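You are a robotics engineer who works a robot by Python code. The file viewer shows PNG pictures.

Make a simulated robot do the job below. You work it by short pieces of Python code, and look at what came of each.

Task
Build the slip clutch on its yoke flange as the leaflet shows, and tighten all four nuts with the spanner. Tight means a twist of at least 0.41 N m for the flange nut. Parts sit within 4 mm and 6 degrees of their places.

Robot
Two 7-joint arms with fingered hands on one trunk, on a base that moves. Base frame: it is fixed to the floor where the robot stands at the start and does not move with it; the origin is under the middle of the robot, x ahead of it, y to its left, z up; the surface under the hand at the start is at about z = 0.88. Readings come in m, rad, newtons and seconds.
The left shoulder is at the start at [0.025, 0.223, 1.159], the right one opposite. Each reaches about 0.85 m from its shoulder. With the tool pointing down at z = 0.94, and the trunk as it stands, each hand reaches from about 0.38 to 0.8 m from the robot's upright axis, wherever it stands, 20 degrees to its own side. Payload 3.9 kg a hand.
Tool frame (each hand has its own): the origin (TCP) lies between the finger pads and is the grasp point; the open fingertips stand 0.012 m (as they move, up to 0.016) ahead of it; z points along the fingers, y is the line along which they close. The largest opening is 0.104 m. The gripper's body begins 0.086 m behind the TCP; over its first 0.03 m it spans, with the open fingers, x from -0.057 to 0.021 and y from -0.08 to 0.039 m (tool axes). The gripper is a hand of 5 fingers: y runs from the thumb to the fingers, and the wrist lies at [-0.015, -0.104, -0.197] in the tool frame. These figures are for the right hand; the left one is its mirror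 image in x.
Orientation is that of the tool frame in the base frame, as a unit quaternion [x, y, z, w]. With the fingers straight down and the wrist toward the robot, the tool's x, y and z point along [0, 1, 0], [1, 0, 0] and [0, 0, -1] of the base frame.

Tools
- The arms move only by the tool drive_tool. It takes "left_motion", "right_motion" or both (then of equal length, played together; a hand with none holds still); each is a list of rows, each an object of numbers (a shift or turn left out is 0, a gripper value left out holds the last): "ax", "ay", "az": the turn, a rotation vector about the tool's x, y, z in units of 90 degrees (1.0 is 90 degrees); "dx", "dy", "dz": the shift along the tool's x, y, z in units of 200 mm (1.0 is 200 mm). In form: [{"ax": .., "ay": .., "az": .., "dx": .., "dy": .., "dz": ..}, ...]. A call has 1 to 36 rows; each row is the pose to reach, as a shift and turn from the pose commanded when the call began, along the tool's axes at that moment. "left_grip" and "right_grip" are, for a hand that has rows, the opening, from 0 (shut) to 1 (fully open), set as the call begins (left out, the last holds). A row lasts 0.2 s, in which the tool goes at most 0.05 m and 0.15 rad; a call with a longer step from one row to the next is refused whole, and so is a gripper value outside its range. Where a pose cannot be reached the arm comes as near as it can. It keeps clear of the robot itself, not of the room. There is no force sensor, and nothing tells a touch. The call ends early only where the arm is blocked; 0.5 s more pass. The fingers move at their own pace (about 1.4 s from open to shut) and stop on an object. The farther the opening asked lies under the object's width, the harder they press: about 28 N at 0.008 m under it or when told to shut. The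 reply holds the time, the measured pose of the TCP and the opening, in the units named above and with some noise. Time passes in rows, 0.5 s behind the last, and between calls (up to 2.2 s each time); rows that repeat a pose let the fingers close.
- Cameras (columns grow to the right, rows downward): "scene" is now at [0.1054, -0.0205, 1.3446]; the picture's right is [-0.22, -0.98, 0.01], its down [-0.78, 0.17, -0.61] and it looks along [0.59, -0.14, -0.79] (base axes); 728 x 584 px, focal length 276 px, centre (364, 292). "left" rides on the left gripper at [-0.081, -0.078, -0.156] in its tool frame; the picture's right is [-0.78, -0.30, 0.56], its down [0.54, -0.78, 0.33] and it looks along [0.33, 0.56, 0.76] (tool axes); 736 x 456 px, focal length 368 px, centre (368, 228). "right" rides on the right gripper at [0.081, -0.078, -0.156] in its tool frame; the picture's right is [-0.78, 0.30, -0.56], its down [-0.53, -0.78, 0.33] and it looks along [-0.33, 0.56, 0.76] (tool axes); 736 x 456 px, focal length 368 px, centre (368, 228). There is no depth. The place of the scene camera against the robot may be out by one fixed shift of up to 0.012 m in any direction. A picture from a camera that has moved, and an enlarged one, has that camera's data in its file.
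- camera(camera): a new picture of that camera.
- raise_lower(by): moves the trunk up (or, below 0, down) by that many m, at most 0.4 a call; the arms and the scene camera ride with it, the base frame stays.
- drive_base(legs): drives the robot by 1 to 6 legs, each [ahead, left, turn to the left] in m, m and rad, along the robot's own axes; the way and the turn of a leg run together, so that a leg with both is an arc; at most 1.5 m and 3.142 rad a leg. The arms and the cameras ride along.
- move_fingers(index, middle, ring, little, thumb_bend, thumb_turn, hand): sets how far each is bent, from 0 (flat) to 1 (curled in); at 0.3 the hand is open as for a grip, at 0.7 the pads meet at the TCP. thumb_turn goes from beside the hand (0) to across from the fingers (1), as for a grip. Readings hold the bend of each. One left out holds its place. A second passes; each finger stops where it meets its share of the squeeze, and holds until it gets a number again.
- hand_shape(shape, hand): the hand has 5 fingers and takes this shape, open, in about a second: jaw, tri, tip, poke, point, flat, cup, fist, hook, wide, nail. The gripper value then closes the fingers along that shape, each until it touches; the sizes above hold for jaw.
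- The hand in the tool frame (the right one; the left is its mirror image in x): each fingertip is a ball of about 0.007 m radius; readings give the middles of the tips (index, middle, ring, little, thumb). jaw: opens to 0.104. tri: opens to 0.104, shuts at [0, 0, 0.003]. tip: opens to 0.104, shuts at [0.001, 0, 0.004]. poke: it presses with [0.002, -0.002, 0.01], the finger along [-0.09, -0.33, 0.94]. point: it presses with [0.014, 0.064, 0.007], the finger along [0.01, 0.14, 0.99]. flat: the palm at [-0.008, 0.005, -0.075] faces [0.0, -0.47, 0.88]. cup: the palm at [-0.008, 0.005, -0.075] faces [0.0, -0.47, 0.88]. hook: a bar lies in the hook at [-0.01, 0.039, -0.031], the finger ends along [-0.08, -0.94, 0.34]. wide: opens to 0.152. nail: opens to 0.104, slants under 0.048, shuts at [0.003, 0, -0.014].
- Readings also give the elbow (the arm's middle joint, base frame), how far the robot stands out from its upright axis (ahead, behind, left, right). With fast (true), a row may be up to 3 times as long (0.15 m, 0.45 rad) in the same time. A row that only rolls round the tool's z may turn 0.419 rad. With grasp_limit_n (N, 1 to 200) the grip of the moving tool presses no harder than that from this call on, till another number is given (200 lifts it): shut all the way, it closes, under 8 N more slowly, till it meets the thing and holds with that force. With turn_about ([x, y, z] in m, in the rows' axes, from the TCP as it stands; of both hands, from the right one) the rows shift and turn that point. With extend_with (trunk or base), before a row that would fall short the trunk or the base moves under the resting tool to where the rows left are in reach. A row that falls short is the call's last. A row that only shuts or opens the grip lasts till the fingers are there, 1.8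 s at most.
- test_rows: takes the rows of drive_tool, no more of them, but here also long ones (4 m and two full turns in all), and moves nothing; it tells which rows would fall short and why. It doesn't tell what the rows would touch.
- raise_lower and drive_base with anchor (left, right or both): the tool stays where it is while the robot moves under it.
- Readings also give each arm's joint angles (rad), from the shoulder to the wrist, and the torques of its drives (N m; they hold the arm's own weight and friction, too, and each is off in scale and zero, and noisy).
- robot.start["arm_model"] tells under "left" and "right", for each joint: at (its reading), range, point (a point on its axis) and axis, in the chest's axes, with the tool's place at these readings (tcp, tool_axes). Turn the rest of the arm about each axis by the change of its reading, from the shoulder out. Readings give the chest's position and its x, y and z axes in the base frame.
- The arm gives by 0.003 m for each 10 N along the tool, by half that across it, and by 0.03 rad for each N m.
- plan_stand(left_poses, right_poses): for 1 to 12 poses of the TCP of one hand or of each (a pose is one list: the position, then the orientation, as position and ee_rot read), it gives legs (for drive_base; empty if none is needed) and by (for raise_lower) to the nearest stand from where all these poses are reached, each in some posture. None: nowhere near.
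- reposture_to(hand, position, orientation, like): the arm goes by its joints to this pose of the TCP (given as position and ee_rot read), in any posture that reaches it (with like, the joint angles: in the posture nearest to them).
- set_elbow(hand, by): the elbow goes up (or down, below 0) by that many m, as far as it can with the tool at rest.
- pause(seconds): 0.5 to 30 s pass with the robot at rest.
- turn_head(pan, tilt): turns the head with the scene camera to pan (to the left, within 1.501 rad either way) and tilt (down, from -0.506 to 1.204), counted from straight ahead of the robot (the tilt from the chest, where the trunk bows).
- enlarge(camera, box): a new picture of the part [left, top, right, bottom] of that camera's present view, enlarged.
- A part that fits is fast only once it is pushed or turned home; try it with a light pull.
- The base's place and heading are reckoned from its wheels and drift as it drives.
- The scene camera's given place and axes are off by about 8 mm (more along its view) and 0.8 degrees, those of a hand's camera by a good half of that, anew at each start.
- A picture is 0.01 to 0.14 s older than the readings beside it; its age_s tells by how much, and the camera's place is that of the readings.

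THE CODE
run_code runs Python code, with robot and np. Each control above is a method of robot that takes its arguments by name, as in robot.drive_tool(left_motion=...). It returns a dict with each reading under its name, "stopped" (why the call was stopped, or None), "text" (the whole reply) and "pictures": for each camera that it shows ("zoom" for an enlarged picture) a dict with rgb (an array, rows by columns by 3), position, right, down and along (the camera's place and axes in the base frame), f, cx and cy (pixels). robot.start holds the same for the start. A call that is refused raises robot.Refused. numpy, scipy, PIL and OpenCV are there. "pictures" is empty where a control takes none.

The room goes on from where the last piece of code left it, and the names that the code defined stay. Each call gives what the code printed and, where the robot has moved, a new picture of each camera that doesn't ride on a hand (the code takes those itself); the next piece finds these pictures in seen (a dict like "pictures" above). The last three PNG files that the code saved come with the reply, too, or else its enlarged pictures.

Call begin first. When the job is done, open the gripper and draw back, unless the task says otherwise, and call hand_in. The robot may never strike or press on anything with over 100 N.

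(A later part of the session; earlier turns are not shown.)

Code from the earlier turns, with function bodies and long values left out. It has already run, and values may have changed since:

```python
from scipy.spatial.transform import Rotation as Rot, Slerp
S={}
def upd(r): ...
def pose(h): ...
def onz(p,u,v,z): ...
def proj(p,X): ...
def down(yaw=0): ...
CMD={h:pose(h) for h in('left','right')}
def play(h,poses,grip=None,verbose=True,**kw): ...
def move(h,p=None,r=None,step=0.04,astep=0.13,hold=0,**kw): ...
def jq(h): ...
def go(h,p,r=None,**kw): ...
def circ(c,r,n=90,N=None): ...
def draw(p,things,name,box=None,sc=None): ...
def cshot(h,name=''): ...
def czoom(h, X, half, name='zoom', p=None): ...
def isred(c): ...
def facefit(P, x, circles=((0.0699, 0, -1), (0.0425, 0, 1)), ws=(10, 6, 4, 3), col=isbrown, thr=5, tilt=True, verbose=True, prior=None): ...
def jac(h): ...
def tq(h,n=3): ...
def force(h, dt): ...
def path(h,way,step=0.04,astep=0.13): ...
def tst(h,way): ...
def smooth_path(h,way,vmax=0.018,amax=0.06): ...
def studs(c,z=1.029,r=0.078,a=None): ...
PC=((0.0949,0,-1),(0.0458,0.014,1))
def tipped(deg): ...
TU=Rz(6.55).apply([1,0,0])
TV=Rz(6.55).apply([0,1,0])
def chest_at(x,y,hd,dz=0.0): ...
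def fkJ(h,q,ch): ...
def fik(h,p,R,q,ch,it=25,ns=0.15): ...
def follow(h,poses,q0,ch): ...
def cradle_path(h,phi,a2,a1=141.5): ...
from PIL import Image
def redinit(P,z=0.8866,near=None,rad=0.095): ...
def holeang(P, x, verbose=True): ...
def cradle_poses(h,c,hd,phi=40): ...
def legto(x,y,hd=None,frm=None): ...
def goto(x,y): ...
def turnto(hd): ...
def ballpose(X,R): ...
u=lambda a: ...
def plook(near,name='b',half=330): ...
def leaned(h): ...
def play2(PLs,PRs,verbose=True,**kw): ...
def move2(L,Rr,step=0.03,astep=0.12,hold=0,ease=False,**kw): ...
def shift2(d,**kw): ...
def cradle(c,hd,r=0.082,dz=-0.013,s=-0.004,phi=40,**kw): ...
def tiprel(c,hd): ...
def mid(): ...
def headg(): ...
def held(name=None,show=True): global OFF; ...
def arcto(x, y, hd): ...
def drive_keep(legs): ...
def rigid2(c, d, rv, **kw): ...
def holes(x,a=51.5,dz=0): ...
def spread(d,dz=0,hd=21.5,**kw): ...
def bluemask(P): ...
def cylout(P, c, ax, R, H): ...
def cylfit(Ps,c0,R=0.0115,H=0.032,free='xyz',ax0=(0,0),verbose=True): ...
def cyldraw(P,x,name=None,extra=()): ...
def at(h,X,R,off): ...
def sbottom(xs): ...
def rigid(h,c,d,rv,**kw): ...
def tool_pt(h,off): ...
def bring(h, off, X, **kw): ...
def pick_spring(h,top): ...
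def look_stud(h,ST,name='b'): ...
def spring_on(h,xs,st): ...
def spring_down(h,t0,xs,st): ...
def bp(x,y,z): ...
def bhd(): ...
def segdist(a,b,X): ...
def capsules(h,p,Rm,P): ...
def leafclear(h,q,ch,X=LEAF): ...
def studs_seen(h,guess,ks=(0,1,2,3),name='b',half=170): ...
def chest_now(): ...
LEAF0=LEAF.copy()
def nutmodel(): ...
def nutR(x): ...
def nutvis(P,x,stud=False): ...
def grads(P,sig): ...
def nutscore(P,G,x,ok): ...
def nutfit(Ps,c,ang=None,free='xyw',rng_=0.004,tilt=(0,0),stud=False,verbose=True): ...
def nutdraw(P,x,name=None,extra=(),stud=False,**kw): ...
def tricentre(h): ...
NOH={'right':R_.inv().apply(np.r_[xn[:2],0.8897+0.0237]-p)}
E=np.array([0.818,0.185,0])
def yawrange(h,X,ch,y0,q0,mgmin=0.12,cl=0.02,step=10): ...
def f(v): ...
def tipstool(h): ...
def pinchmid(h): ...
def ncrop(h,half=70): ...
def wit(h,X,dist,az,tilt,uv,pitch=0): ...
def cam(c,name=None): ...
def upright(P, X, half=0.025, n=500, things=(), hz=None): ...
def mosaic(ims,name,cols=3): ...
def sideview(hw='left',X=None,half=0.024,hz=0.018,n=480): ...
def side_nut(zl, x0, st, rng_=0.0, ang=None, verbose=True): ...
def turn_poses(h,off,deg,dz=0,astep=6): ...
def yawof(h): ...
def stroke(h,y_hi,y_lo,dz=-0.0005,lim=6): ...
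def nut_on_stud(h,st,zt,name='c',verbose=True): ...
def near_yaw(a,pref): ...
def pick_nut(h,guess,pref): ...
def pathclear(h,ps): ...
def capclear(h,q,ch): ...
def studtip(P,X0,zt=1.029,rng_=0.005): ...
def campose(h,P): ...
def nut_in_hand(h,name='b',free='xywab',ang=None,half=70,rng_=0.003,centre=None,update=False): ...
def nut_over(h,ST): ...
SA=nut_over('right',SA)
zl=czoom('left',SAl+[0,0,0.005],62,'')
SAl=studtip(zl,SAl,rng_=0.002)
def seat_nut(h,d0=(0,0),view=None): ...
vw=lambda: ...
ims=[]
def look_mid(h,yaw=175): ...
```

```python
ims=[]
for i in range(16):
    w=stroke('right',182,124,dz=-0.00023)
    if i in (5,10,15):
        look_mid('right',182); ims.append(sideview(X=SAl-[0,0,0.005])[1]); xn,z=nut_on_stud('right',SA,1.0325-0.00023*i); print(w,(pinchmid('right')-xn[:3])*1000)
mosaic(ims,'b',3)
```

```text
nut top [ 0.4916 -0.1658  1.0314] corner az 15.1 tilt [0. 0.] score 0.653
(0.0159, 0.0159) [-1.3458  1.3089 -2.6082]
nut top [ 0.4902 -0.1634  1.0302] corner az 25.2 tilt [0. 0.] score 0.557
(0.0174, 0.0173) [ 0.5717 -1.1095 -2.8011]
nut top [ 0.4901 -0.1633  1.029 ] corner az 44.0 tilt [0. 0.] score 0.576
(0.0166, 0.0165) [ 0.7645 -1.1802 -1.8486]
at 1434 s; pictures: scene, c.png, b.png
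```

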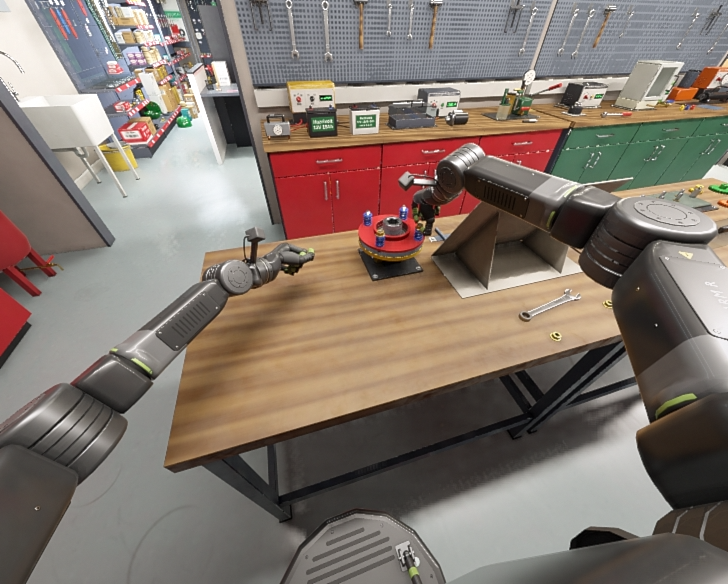

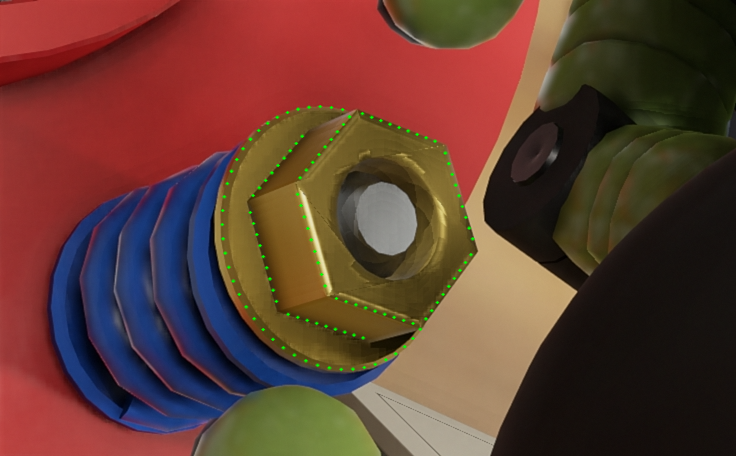

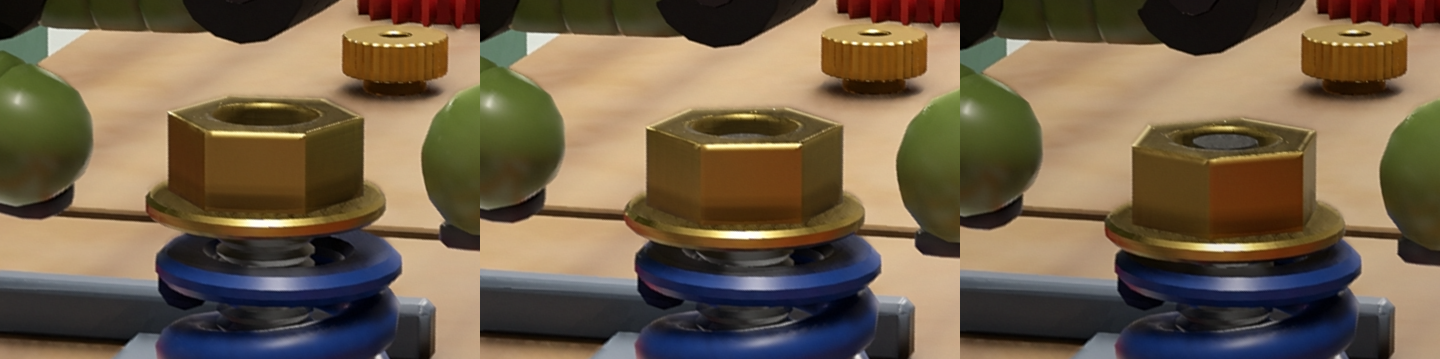

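```python
def finish_nut(h,st,y_hi,y_lo,nmax=14,zt=1.028,yl=None):
    a0=None; still=0
    for i in range(nmax):
        w=stroke(h,y_hi,y_lo,dz=-0.00012 if i<8 else 0)
        look_mid(h,yl or y_hi); x,z=nut_on_stud(h,st,zt,verbose=False); a=np.degrees(x[3])%60
        turned=None if a0 is None else (a0-a+3)%60-3; print(i,w,round(a,1),None if turned is None else round(turned,1)); a0=a
        still=still+1 if turned is not None and abs(turned)<2.5 else 0
        if still>=2: break
    return x
move('right',CMD['right'][0]+[0,0,0.0023])
xn=finish_nut('right',SA,180,132)
mosaic([sideview(X=SAl-[0,0,0.005],n=720)[1]],'b')
```

```text
right at [ 0.4909 -0.1622  1.0157] err mm [0.1 1.4 1. ] deg [-0.2  0.3 -0.1] w 0.0362 t 1434.3
0 (0.0146, 0.014) 49.3 None
1 (0.0135, 0.0136) 0.6 48.7
2 (0.0139, 0.014) 43.8 16.8
3 (0.0121, 0.0115) 50.4 53.4
4 (0.013, 0.0135) 17.8 32.6
5 (0.0118, 0.0117) 41.0 36.8
6 (0.0123, 0.0123) 49.7 51.4
7 (0.0139, 0.0125) 1.4 48.3
8 (0.0134, 0.0128) 46.5 14.9
9 (0.0133, 0.0128) 3.5 43.0
10 (0.0147, 0.0132) 59.5 4.1
11 (0.0143, 0.0124) 50.6 8.9
12 (0.0132, 0.0127) 48.0 2.6
13 (0.0131, 0.0119) 45.4 2.6
at 1538 s; pictures: scene, c.png, b.png
```

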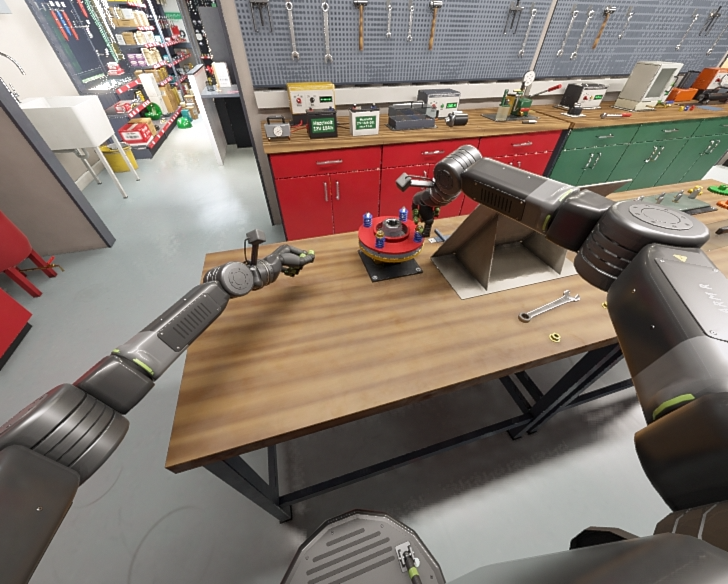

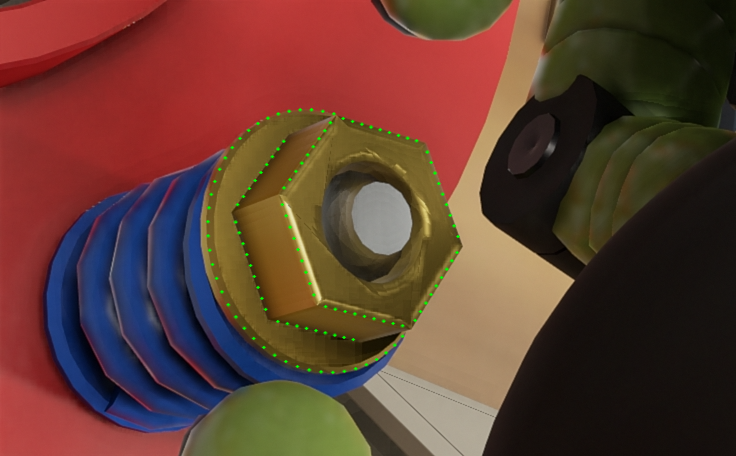

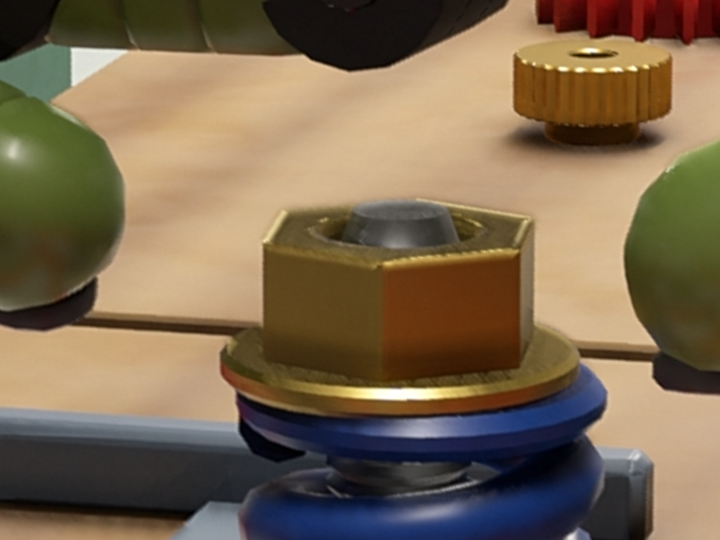

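```python
way=[(CMD['right'][0]+[0,0,0.05],CMD['right'][1]),([0.56,-0.22,1.13],down(180)),([0.72,-0.22,1.2],down(185)),(bp(0.38,-0.24,1.22),down(bhd()))]
print(pathclear('right',path('right',way,0.04)))
play('right',path('right',way,0.03))
go('left',CMD['left'][0]+[0.08,-0.06,0.10]); go('left',bp(0.42,0.22,1.12),down(bhd()))
upd(robot.hand_shape(shape='nail',hand='left'))
upd(robot.turn_head(pan=0.2,tilt=0.87))
goto(1.24,0.30)
print(bhd())
```

```text
[0.038 0.051 0.061 0.076 0.096 0.085 0.081 0.089 0.106 0.129 0.162 0.196]
right at [ 0.7939 -0.2342  1.22  ] err mm [0.1 1.2 0. ] deg [-0.  -0.   0.1] w 0.0362 t 1541.2
left at [ 0.6257 -0.5031  1.0724] err mm [-0.9 -1.5 -0.5] deg [-0.1 -0.1  0.5] w 0.0958 t 1542.4
left at [ 0.8206 -0.6963  1.1202] err mm [-0.4  0.   0.2] deg [-0.1  0.1  0.4] w 0.0958 t 1545.3
drive None [1.2499, 0.2968, -3.007] 1552.0
-172.28840899583855
at 1552 s; pictures: scene
```

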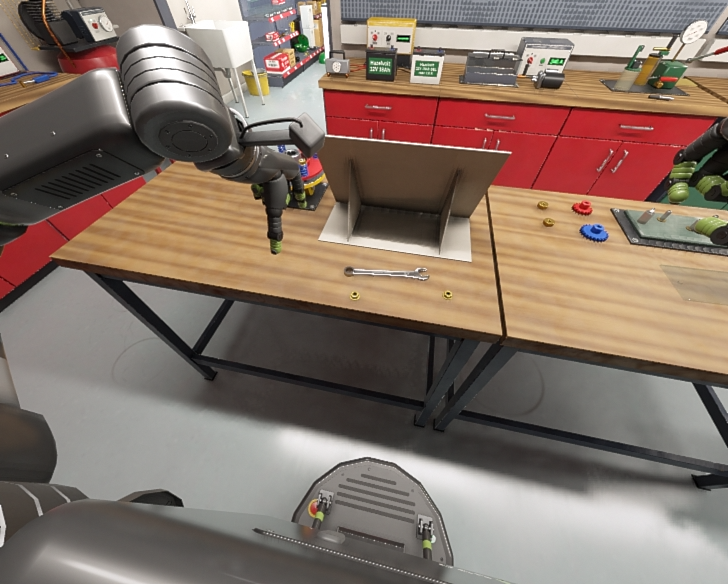

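```python
go('left',[0.79,0.08,1.0],down(200),grip=0.33)
P1=cshot('left','a')
SPz1=czoom('left',[0.695,0.15,0.888],190,'b',P1)
```

```text
left at [0.7897 0.0816 1.0001] err mm [-0.3  1.6  0.1] deg [-0.4  0.3 -0.2] w 0.0391 t 1553.3
at 1553 s; pictures: scene, a.png, b.png
```

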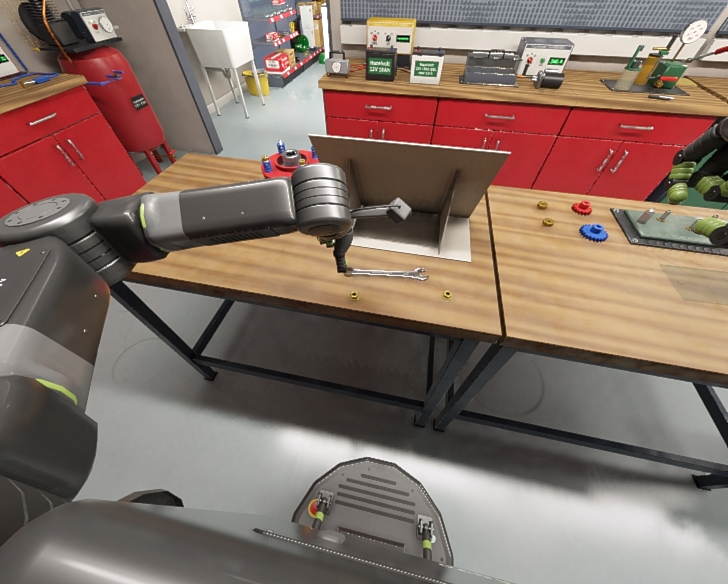

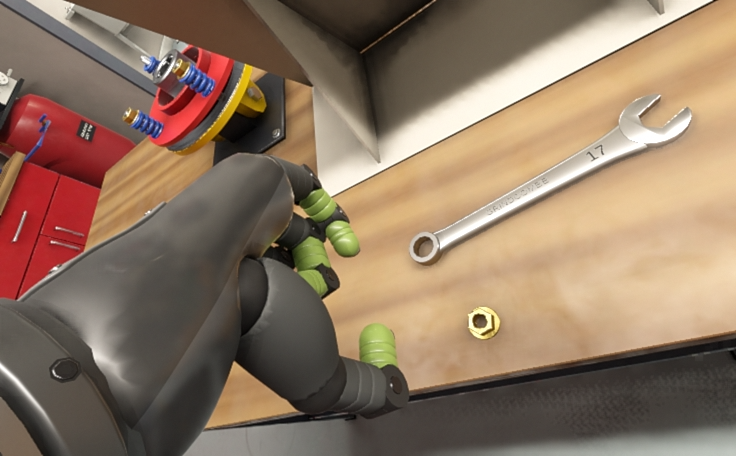

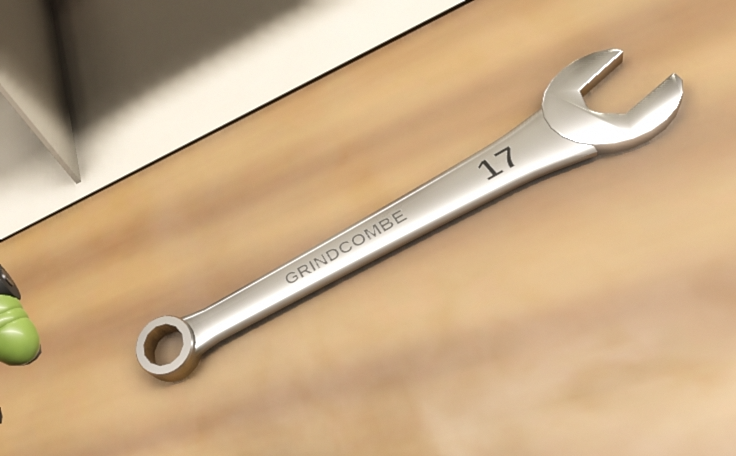

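```python
N3=onz(P1,481,321,0.8895); print(N3,'ring',onz(SPz1,166,345,0.890),'jaw',onz(SPz1,632,92,0.886))
x=pick_nut('left',N3,208)
```

```text
[0.7909 0.0993 0.8895] ring [0.7243 0.06   0.89  ] jaw [0.6709 0.2408 0.886 ]
left at [0.7906 0.098  0.9243] err mm [-1.6  1.1 -0.9] deg [-0.3 -0.1 -0.1] w 0.0337 t 1554.2
nut top [0.7895 0.0976 0.8895] corner az 53.8 tilt [0. 0.] score 0.543
left at [0.7903 0.0943 0.8966] err mm [-0.3 -0.9 -0.1] deg [-0.2 -0.1 -0.1] w 0.0337 t 1555.3
nut top [0.7904 0.0977 0.8895] corner az 56.5 tilt [0. 0.] score 0.486
left at [0.7906 0.0971 0.8788] err mm [-0.5 -0.   0.1] deg [-0.2 -0.1 -0.1] w 0.0337 t 1556.8
nut top [0.7907 0.0979 0.8895] corner az 53.4 tilt [0. 0.] score 0.497
off mm [ 0.6 -0.5 -3.9]
  0.8912 [ 0.3 -0.2 -0.1]
  0.8891 [ 0.6 -0.1  0.6]
  0.8886 [ 0.3 -0.   0.3]
  0.8864 [-0.5  0.1  2.4]
left at [0.7918 0.0957 0.8722] err mm [ 0.1 -0.9 -0.1] deg [-0.2  0.1  0. ] w 0.0164 t 1564.0
left at [0.7917 0.0958 0.889 ] err mm [ 0.  -0.8  0.7] deg [-0.2  0.1  0. ] w 0.016 t 1564.9
nut top [0.791  0.0999 0.9063] corner az 55.8 tilt [-0.3 -0.1] score 0.48
  in tool mm [ -5.   -1.1 -16.5] w 0.016
at 1565 s; pictures: scene, a.png, c.png
```

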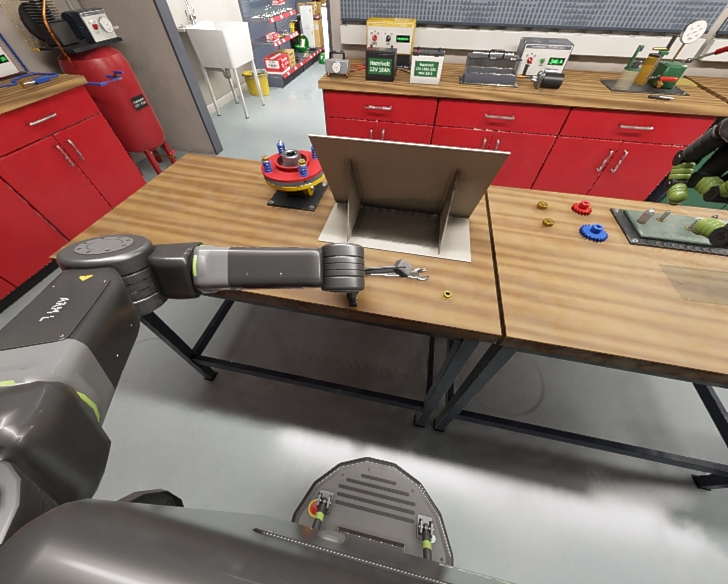

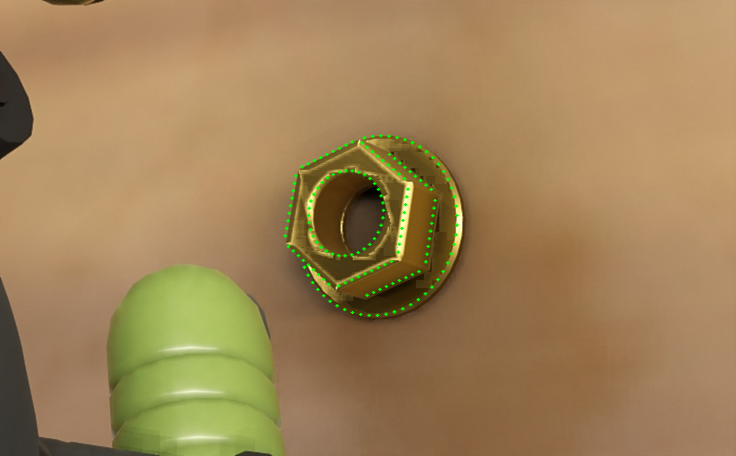

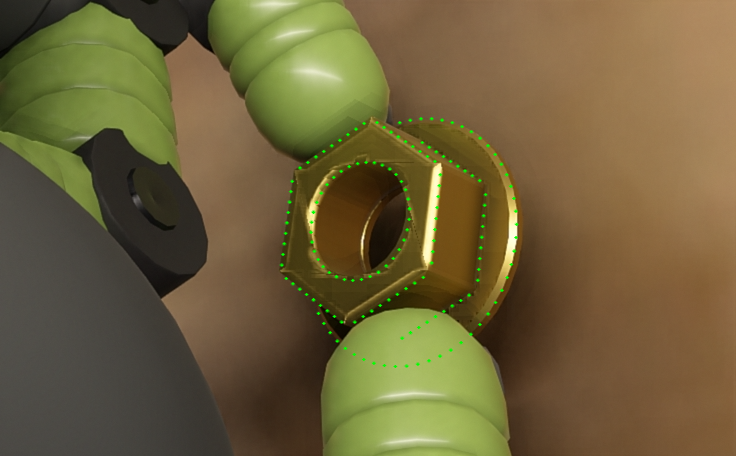

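```python
play('left',smooth_path('left',[([0.785,0.09,0.93],down(200)),([0.765,0.04,0.95],down(188))],vmax=0.012))
b=E+0.32*TU-0.38*TV; print(b)
goto(b[0],b[1])
x,z=nut_in_hand('left','c')
play('left',smooth_path('left',[(bp(0.46,0.39,0.97),down(bhd()+15))],vmax=0.014))
move('left',CMD['left'][0]+[0,0,0.10],step=0.012)
turnto(143)
upd(robot.turn_head(pan=0.65,tilt=0.75))
print(pose('left')[0],yawof('left'))
x,z=nut_in_hand('left','c'); P=cshot('left','a')
```

```text
left at [0.7638 0.0397 0.9496] err mm [-1.2 -0.3 -0.4] deg [0.2 0.2 0. ] w 0.0159 t 1567.3
[ 1.1793 -0.156   0.    ]
drive None [1.1816, -0.1514, -3.004] 1570.2
nut top [ 0.699  -0.4074  0.9675] corner az 38.1 tilt [ 3.3 -2.8] score 0.497
  in tool mm [ -4.9  -0.9 -17.4] w 0.0159
left at [ 0.779  -0.5992  0.9696] err mm [-0.4  1.6 -0.4] deg [0.3 0.1 0.1] w 0.0159 t 1574.5
left at [ 0.7792 -0.6003  1.0695] err mm [-0.2  0.5 -0.5] deg [0.3 0.1 0.1] w 0.0159 t 1576.7
drive None [1.1841, -0.1535, 2.491] 1579.2
[ 0.5812 -0.1828  1.0694] 157.82506840959383
nut top [ 0.5848 -0.1797  1.0876] corner az 7.7 tilt [-1.1 -4.4] score 0.585
  in tool mm [ -5.5  -0.8 -17.3] w 0.0156
at 1581 s; pictures: scene, c.png, a.png
```

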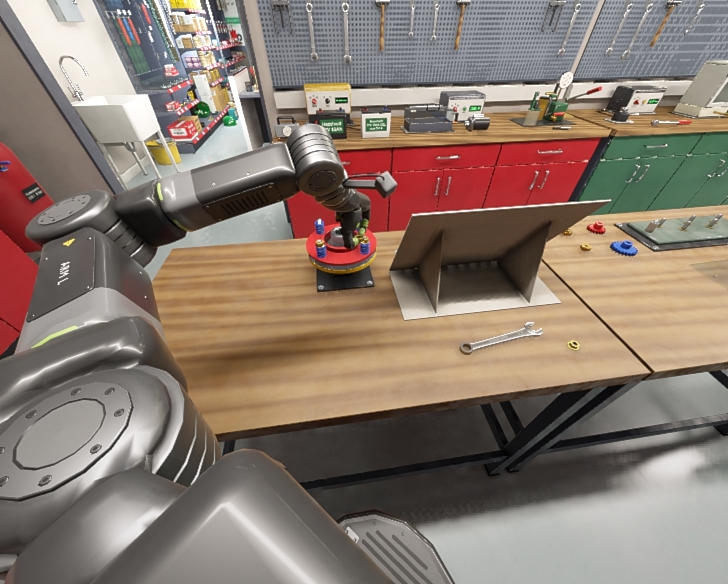

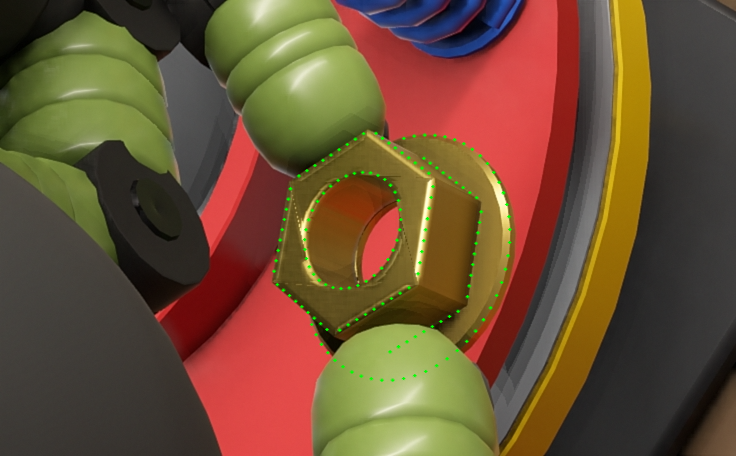

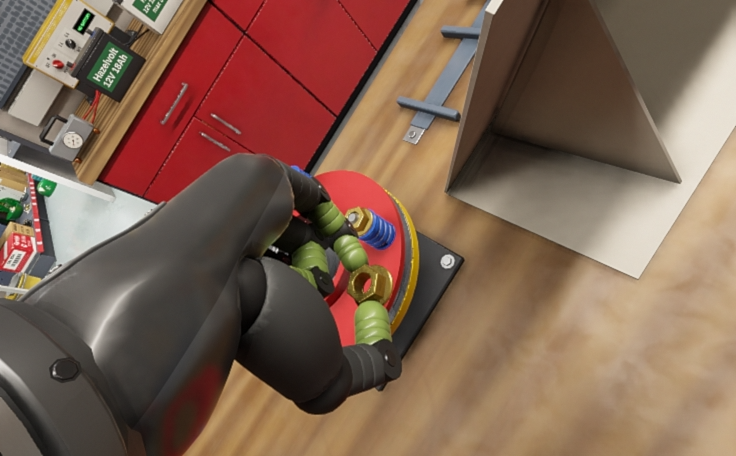

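```python
play('left',smooth_path('left',[([0.56,-0.25,1.075],down(165)),([0.48,-0.35,1.075],down(175))],vmax=0.014))
P=cshot('left',''); x0=redinit(P,0.985,np.array([0.444,-0.225])); print(x0)
def studs_seen(h,guess,name='b',half=190):
    z=czoom(h,np.r_[guess[:2],1.0],half,''); x=facefit([z],np.r_[guess[:2],0.985,0,0],circles=PC,col=isred,ws=(12,8,6,4,3),prior=[0,0,1e5,1e5,1e5])
    out=[studtip(z,s,rng_=0.004) for s in studs(x)]
    draw(z,[circ(x[:3],0.0949,90)]+[circ(s,0.00325,12) for s in out],name,sc=1); return x,np.array(out)
x,ST=studs_seen('left',x0); print(ST,ST.mean(0))
LEAF=LEAF0+np.r_[ST.mean(0)[:2]-[0.439,-0.214],0]+[0,0.005,0]
for k in (1,2):
    print('ABCD'[k],yawrange('left',ST[k]-[0,0,0.018],chest_now(),170,jq('left'),mgmin=0.2,cl=0.025))
```

```text
left at [ 0.4802 -0.3508  1.0752] err mm [ 0.2 -0.8  0.2] deg [0.2 0.2 0.1] w 0.0156 t 1584.2
[ 0.452 -0.229  0.985  0.     0.   ]
fit [ 0.4532 -0.2306  0.9863] tilt deg [-0. -0.] res 0.42 268
[[ 0.4974 -0.1708  1.029 ]
 [ 0.3835 -0.1807  1.029 ]
 [ 0.4044 -0.2921  1.029 ]
 [ 0.5132 -0.2773  1.029 ]] [ 0.4496 -0.2303  1.029 ]
B [120, 240]
C [110, 270]
at 1584 s; pictures: scene, b.png
```

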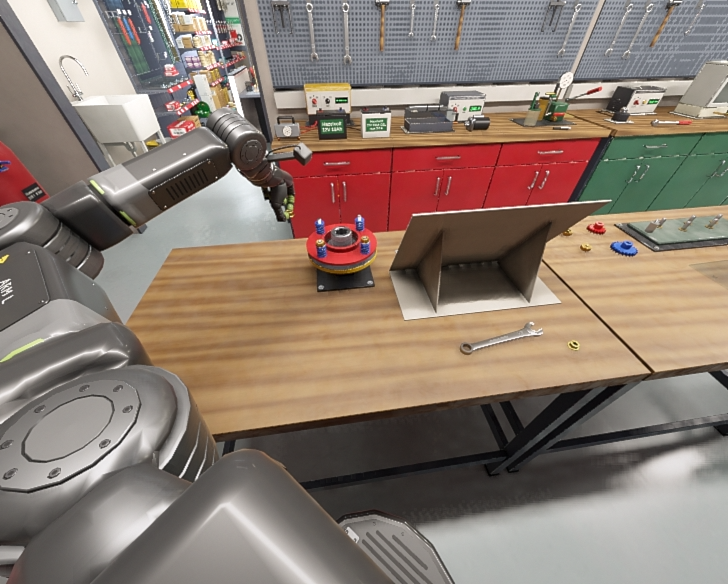

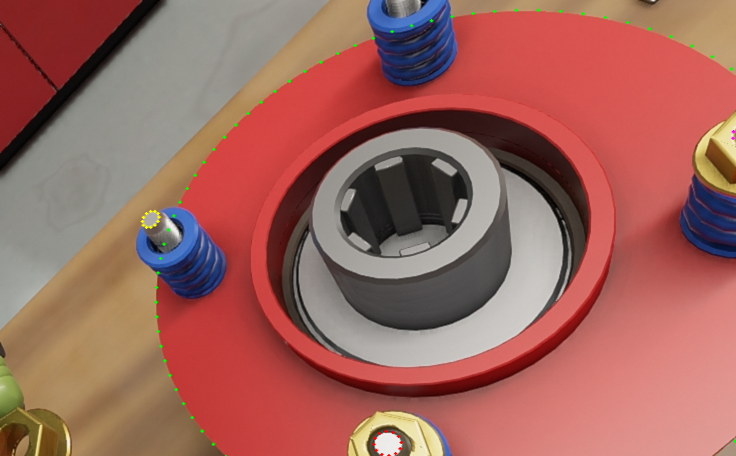

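```python
SC=ST[2].copy(); R=down(215)
way=[(at('left',SC+[0,0,0.037],R,NOH['left']),R)]
tst('left',way); play('left',smooth_path('left',way,vmax=0.012))
SC=nut_over('left',SC)
xn,z=nut_in_hand('left','c')
def sceneview(X,half=0.024,n=480,hz=0.018):
    P=robot.camera(camera='scene')['pictures']['scene']; uu=proj(P,X); zs=robot.enlarge(camera='scene',box=[int(uu[0]-55),int(uu[1]-44),int(uu[0]+55),int(uu[1]+44)])['pictures']['zoom']; return zs
zs=sceneview(SC); Image.fromarray(zs['rgb']).save('b.png')
```

```text
left 4 every row is in reach
left at [ 0.4061 -0.295   1.048 ] err mm [ 0.3  1.  -0.6] deg [ 0.2 -0.2  0.1] w 0.0156 t 1588.4
nut top [ 0.4046 -0.293   1.0668] corner az 5.0 tilt [ 3.9 -2.9] score 0.576
  in tool mm [ -5.4  -0.8 -17.4] w 0.0156
stud [ 0.4037 -0.293   1.029 ]
left at [ 0.404  -0.2942  1.0251] err mm [-1.   1.8  0.3] deg [ 0.2 -0.2  0.1] w 0.0156 t 1589.5
nut top [ 0.4038 -0.2921  1.0428] corner az 4.8 tilt [ 3.7 -3. ] score 0.569
  in tool mm [ -5.4  -0.8 -17.4] w 0.0156
at 1590 s; pictures: scene, a.png, c.png, b.png
```

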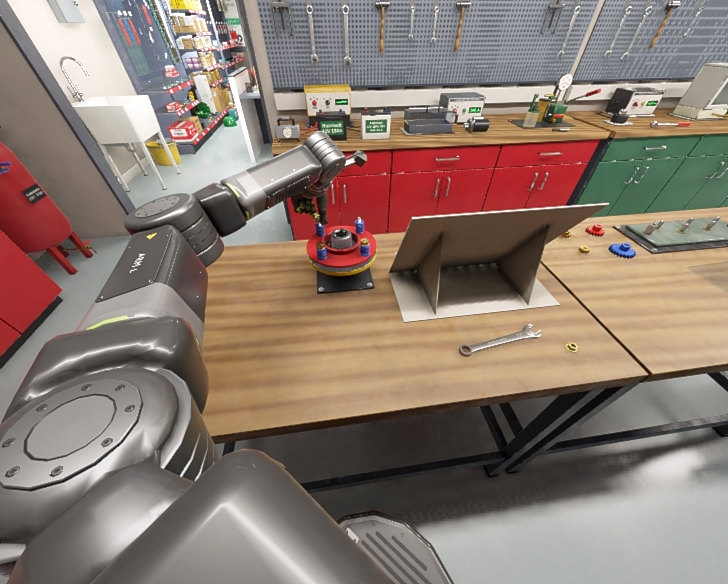

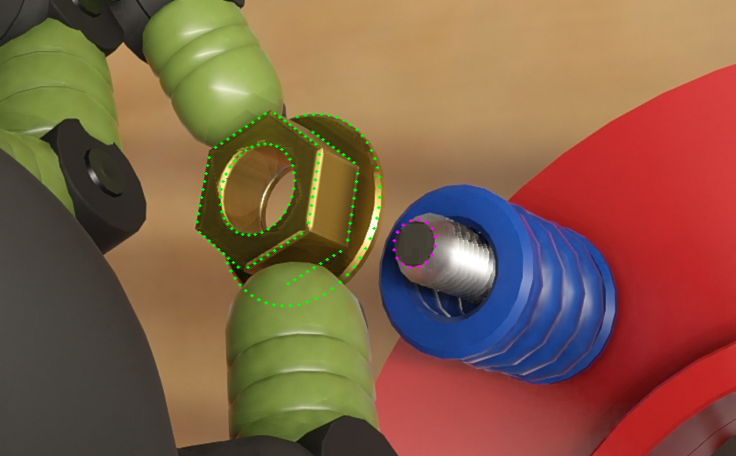

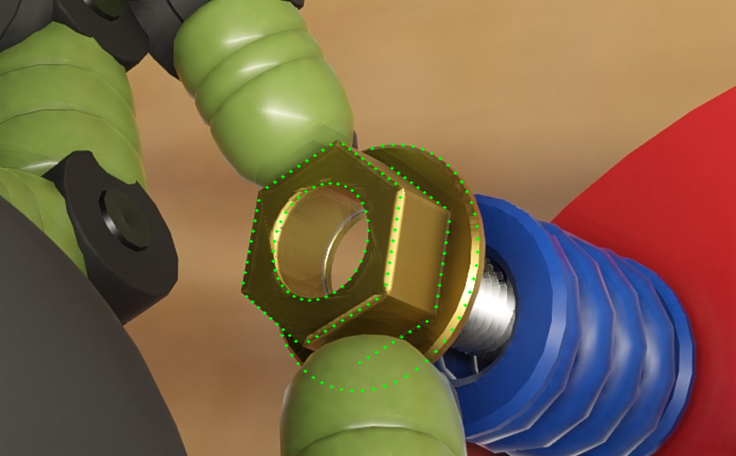

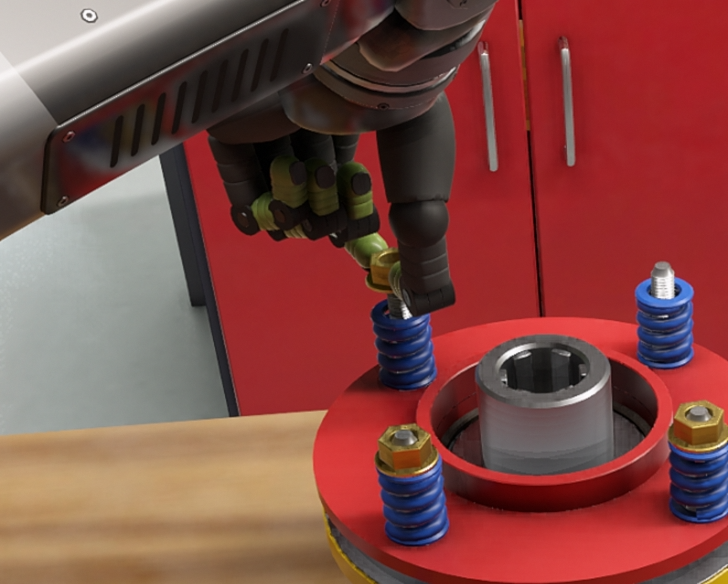

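```python
def tilt_hand(h,rv):
    p0,R0_=CMD[h]; c=p0+R0_.apply(NOH[h]); Rn=Rot.from_rotvec(rv)*R0_; move(h,c-Rn.apply(NOH[h]),Rn,verbose=False)
rv=-0.85*np.r_[xn[4:6],0]; tilt_hand('left',rv)
xn,z=nut_in_hand('left','a')
seat_nut('left',(SC[:2]-xn[:2])*0.5)
xn,z=nut_in_hand('left','c')
zs=sceneview(SC); Image.fromarray(zs['rgb']).save('b.png')
```

```text
nut top [ 0.4014 -0.2924  1.0415] corner az 6.0 tilt [ 0.8 -1. ] score 0.552
  in tool mm [ -5.2  -0.4 -17.3] w 0.0156
1.035 [0.3 0.1 0.9] 0.0156
1.0316 [0.1 0.2 2.6] 0.0155
nut top [ 0.4042 -0.2912  1.036 ] corner az 56.6 tilt [ 3.1 -1.6] score 0.555
  in tool mm [ -6.8  -0.2 -17.3] w 0.0155
at 1594 s; pictures: scene, a.png, c.png, b.png
```

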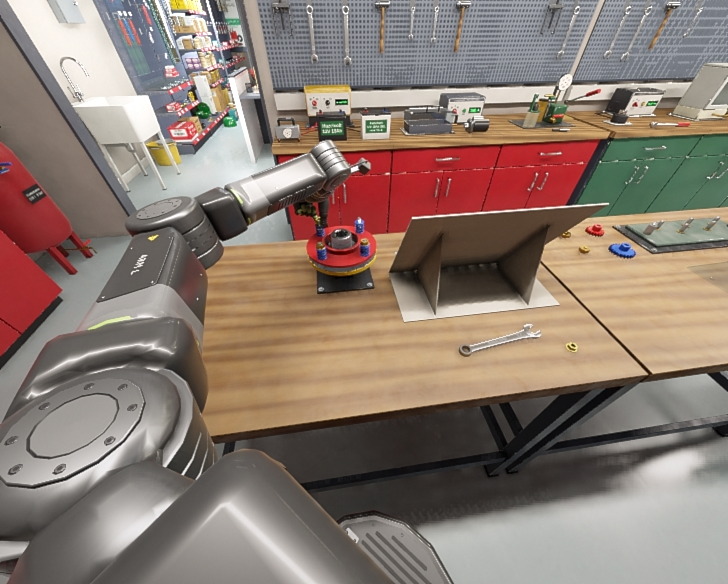

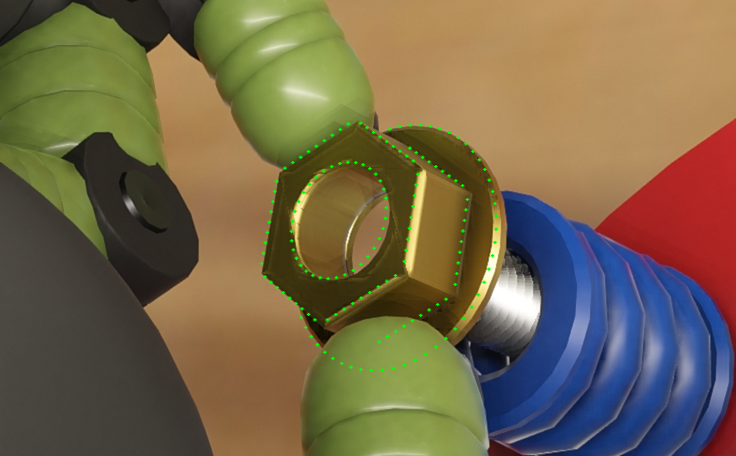

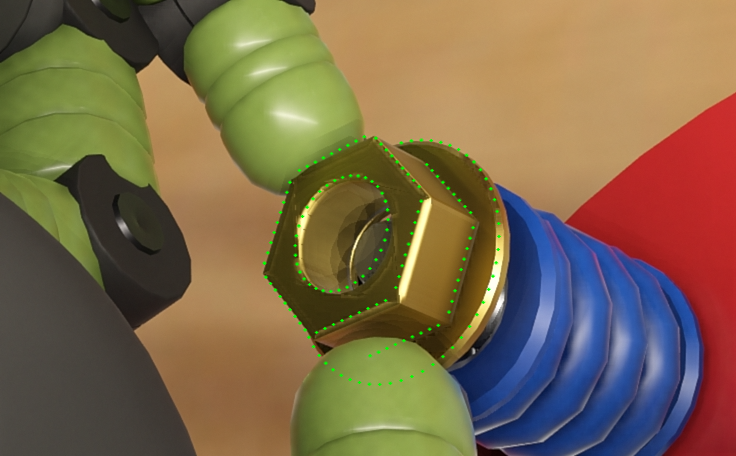

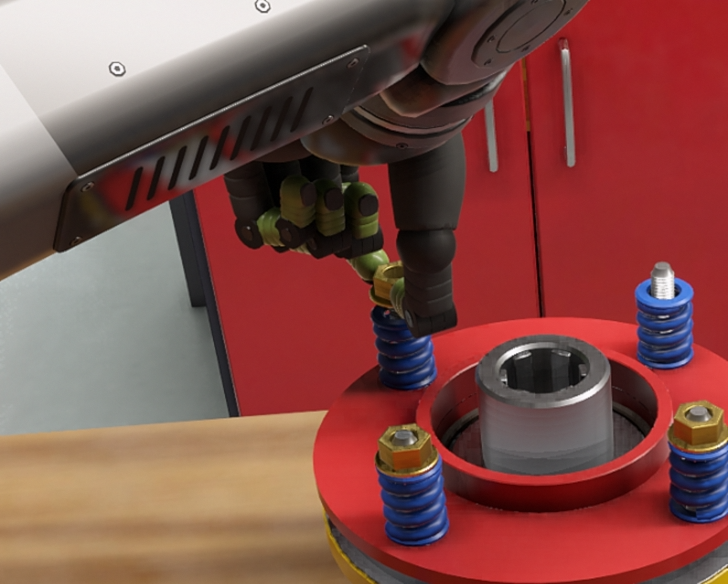

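```python
t0=tq('left',3)
d=CMD['left'][1].apply([-0.0016,0,0]); d[2]=0
move('left',CMD['left'][0]+d); print(force('left',tq('left',2)-t0).round(1))
xn,z=nut_in_hand('left','a')
move('left',CMD['left'][0]+[0,0,-0.0012]); print(force('left',tq('left',2)-t0).round(1))
xn,z=nut_in_hand('left','c')
```

```text
left at [ 0.4045 -0.2966  1.0182] err mm [ 0.1 -0.7  0.2] deg [-0.1 -0.3 -0.1] w 0.015 t 1595.4
[ 1.6 -1.2  0.5]
nut top [ 0.4042 -0.2912  1.036 ] corner az 56.9 tilt [ 3.1 -1.5] score 0.554
  in tool mm [ -6.6  -0.3 -17.3] w 0.015
left at [ 0.4044 -0.2966  1.018 ] err mm [-0.  -0.7  1.2] deg [-0.  -0.2 -0.1] w 0.0151 t 1596.3
[ 2.2 -1.6  2.1]
nut top [ 0.4042 -0.2913  1.0358] corner az 56.3 tilt [ 2.8 -1.6] score 0.548
  in tool mm [ -6.5  -0.2 -17.3] w 0.0151
at 1597 s; pictures: scene, a.png, c.png
```

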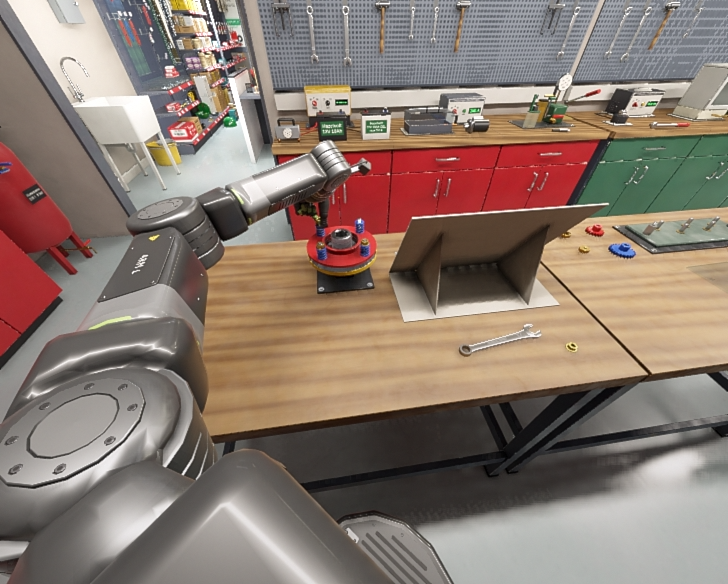

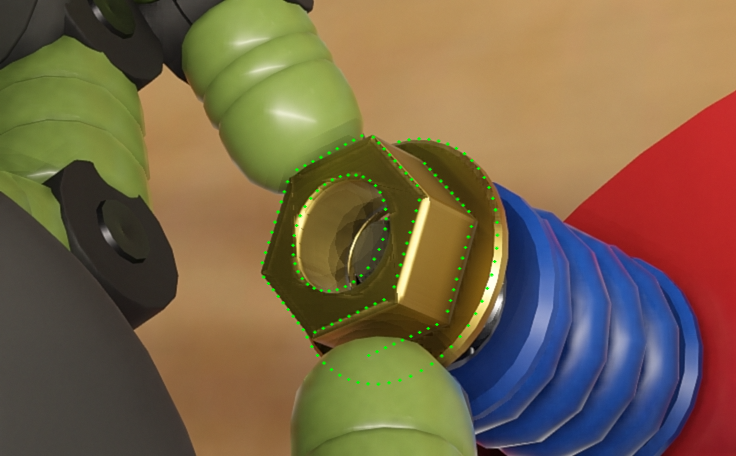

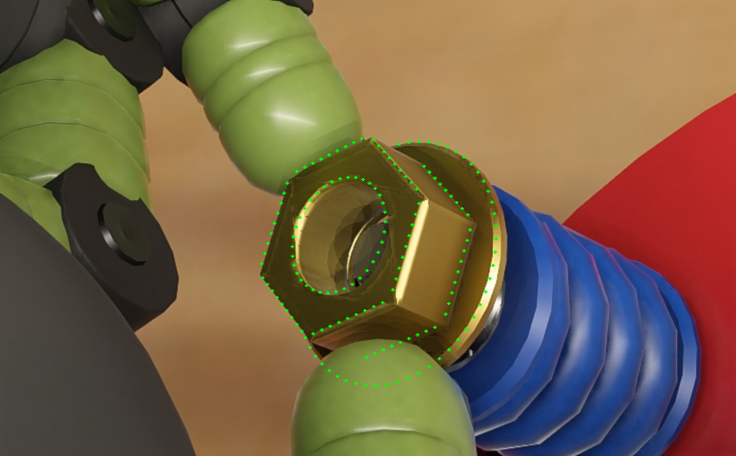

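```python
move('left',CMD['left'][0]-d+[0,0,0.0004]); print(force('left',tq('left',2)-t0).round(1))
NOH['left']=np.array([-0.0062,-0.0003,-0.0173])
ims=[]
for a in (-25,-35):
    play('left',turn_poses('left',NOH['left'],a,-0.0001,4))
    xn,z=nut_in_hand('left',None); ims.append(z['rgb']); print(tipstool('left')[[0,4]]*1000)
mosaic(ims,'c',2)
zs=sceneview(SC); Image.fromarray(zs['rgb']).save('b.png')
```

```text
left at [ 0.4045 -0.2967  1.018 ] err mm [-0.8  0.5  0.8] deg [-0.  -0.2 -0.1] w 0.0151 t 1597.4
[-0.3 -0.7  0.6]
left at [ 0.4018 -0.2991  1.0187] err mm [-0.7 -1.4  1.6] deg [-0.2 -0.1  0.5] w 0.0151 t 1599.5
nut top [ 0.4035 -0.2927  1.0357] corner az 35.6 tilt [ 1.5 -0.4] score 0.519
  in tool mm [ -7.3  -0.6 -17.3] w 0.0151
[[ -3.2  13.9 -12.7]
 [ -2.3 -17.  -14.9]]
left at [ 0.3981 -0.2969  1.018 ] err mm [-0.6 -0.6  1. ] deg [0.3 0.2 0.2] w 0.0152 t 1601.6
nut top [ 0.4044 -0.2912  1.0364] corner az 0.3 tilt [-0.9 -0.5] score 0.571
  in tool mm [ -7.6  -0.6 -17.3] w 0.0152
[[ -3.2  13.9 -12.7]
 [ -2.3 -17.  -14.9]]
at 1602 s; pictures: scene, c.png, b.png
```

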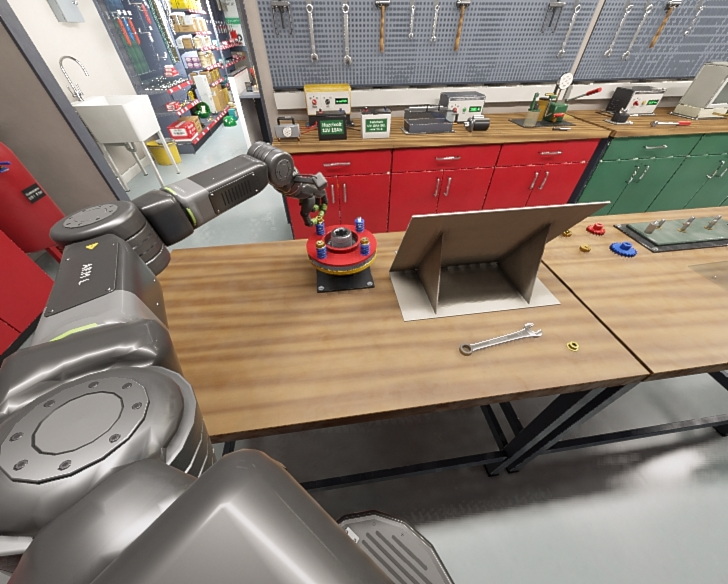

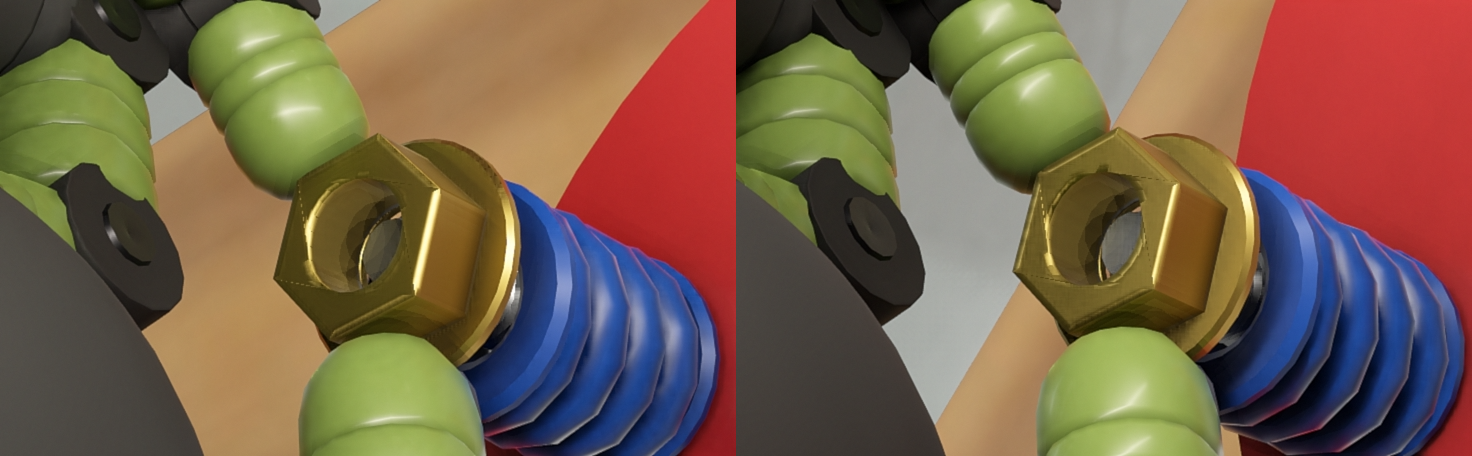

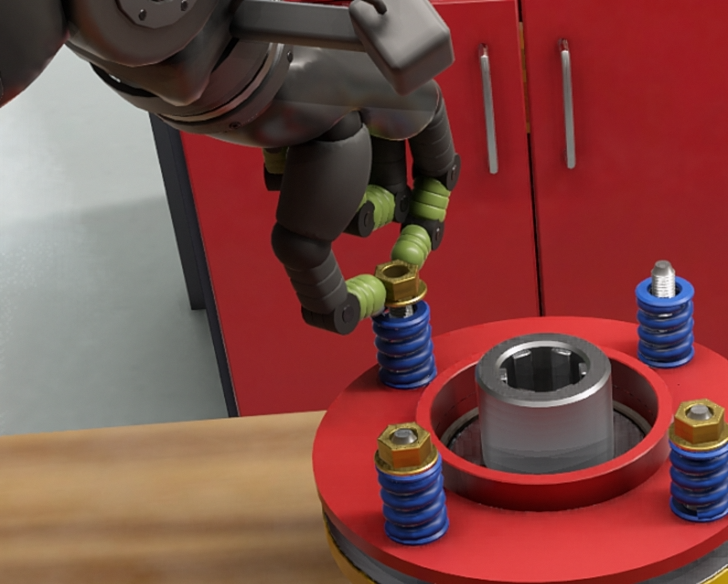

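```python
play('left',turn_poses('left',NOH['left'],-28,-0.0001,4))
move('left',grip=0.36,verbose=False)
NDES={'left':np.array([-0.0027,-0.0007,-0.0165]),'right':np.array([0.0027,-0.0007,-0.0165])}
def recentre(h,st,zt,dz=0.0,name='c',n=2):
    # shift the hand so that the nut's top (at height zt) lies at its place in the pinch
    ds=[]
    for i in range(n):
        if i: upd(robot.pause(seconds=0.5))
        x,z=nut_on_stud(h,st,zt,name,verbose=False); p,R_=campose(h,z); ds.append(x[:3]+[0,0,dz]-(p+R_.apply(NDES[h])))
    d=np.mean(ds,0); print('recentre mm',(np.array(ds)*1000).round(1).tolist(),'az',round(np.degrees(x[3])%60,1)); move(h,CMD[h][0]+d,verbose=False); NOH[h]=NDES[h].copy(); return x
p0,R0_=CMD['left']; c=p0+R0_.apply(NOH['left']); Rn=down(165); move('left',c-Rn.apply(NOH['left']),Rn)
x=recentre('left',SC,1.0338)
x=recentre('left',SC,1.0338)
zs=sceneview(SC); Image.fromarray(zs['rgb']).save('b.png')
```

```text
left at [ 0.3965 -0.2938  1.0189] err mm [-0.2 -0.   2. ] deg [ 0. -0. -0.] w 0.0152 t 1603.6
left at [ 0.4017 -0.2975  1.0168] err mm [ 0.8 -0.6  0. ] deg [ 0.3 -0.2  0. ] w 0.0377 t 1606.8
recentre mm [[-0.1, 3.4, 0.0], [-0.0, 4.0, -0.7]] az 31.8
recentre mm [[-0.1, 0.3, -0.4], [-0.1, 0.5, -0.0]] az 32.2
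at 1609 s; pictures: scene, c.png, b.png
```

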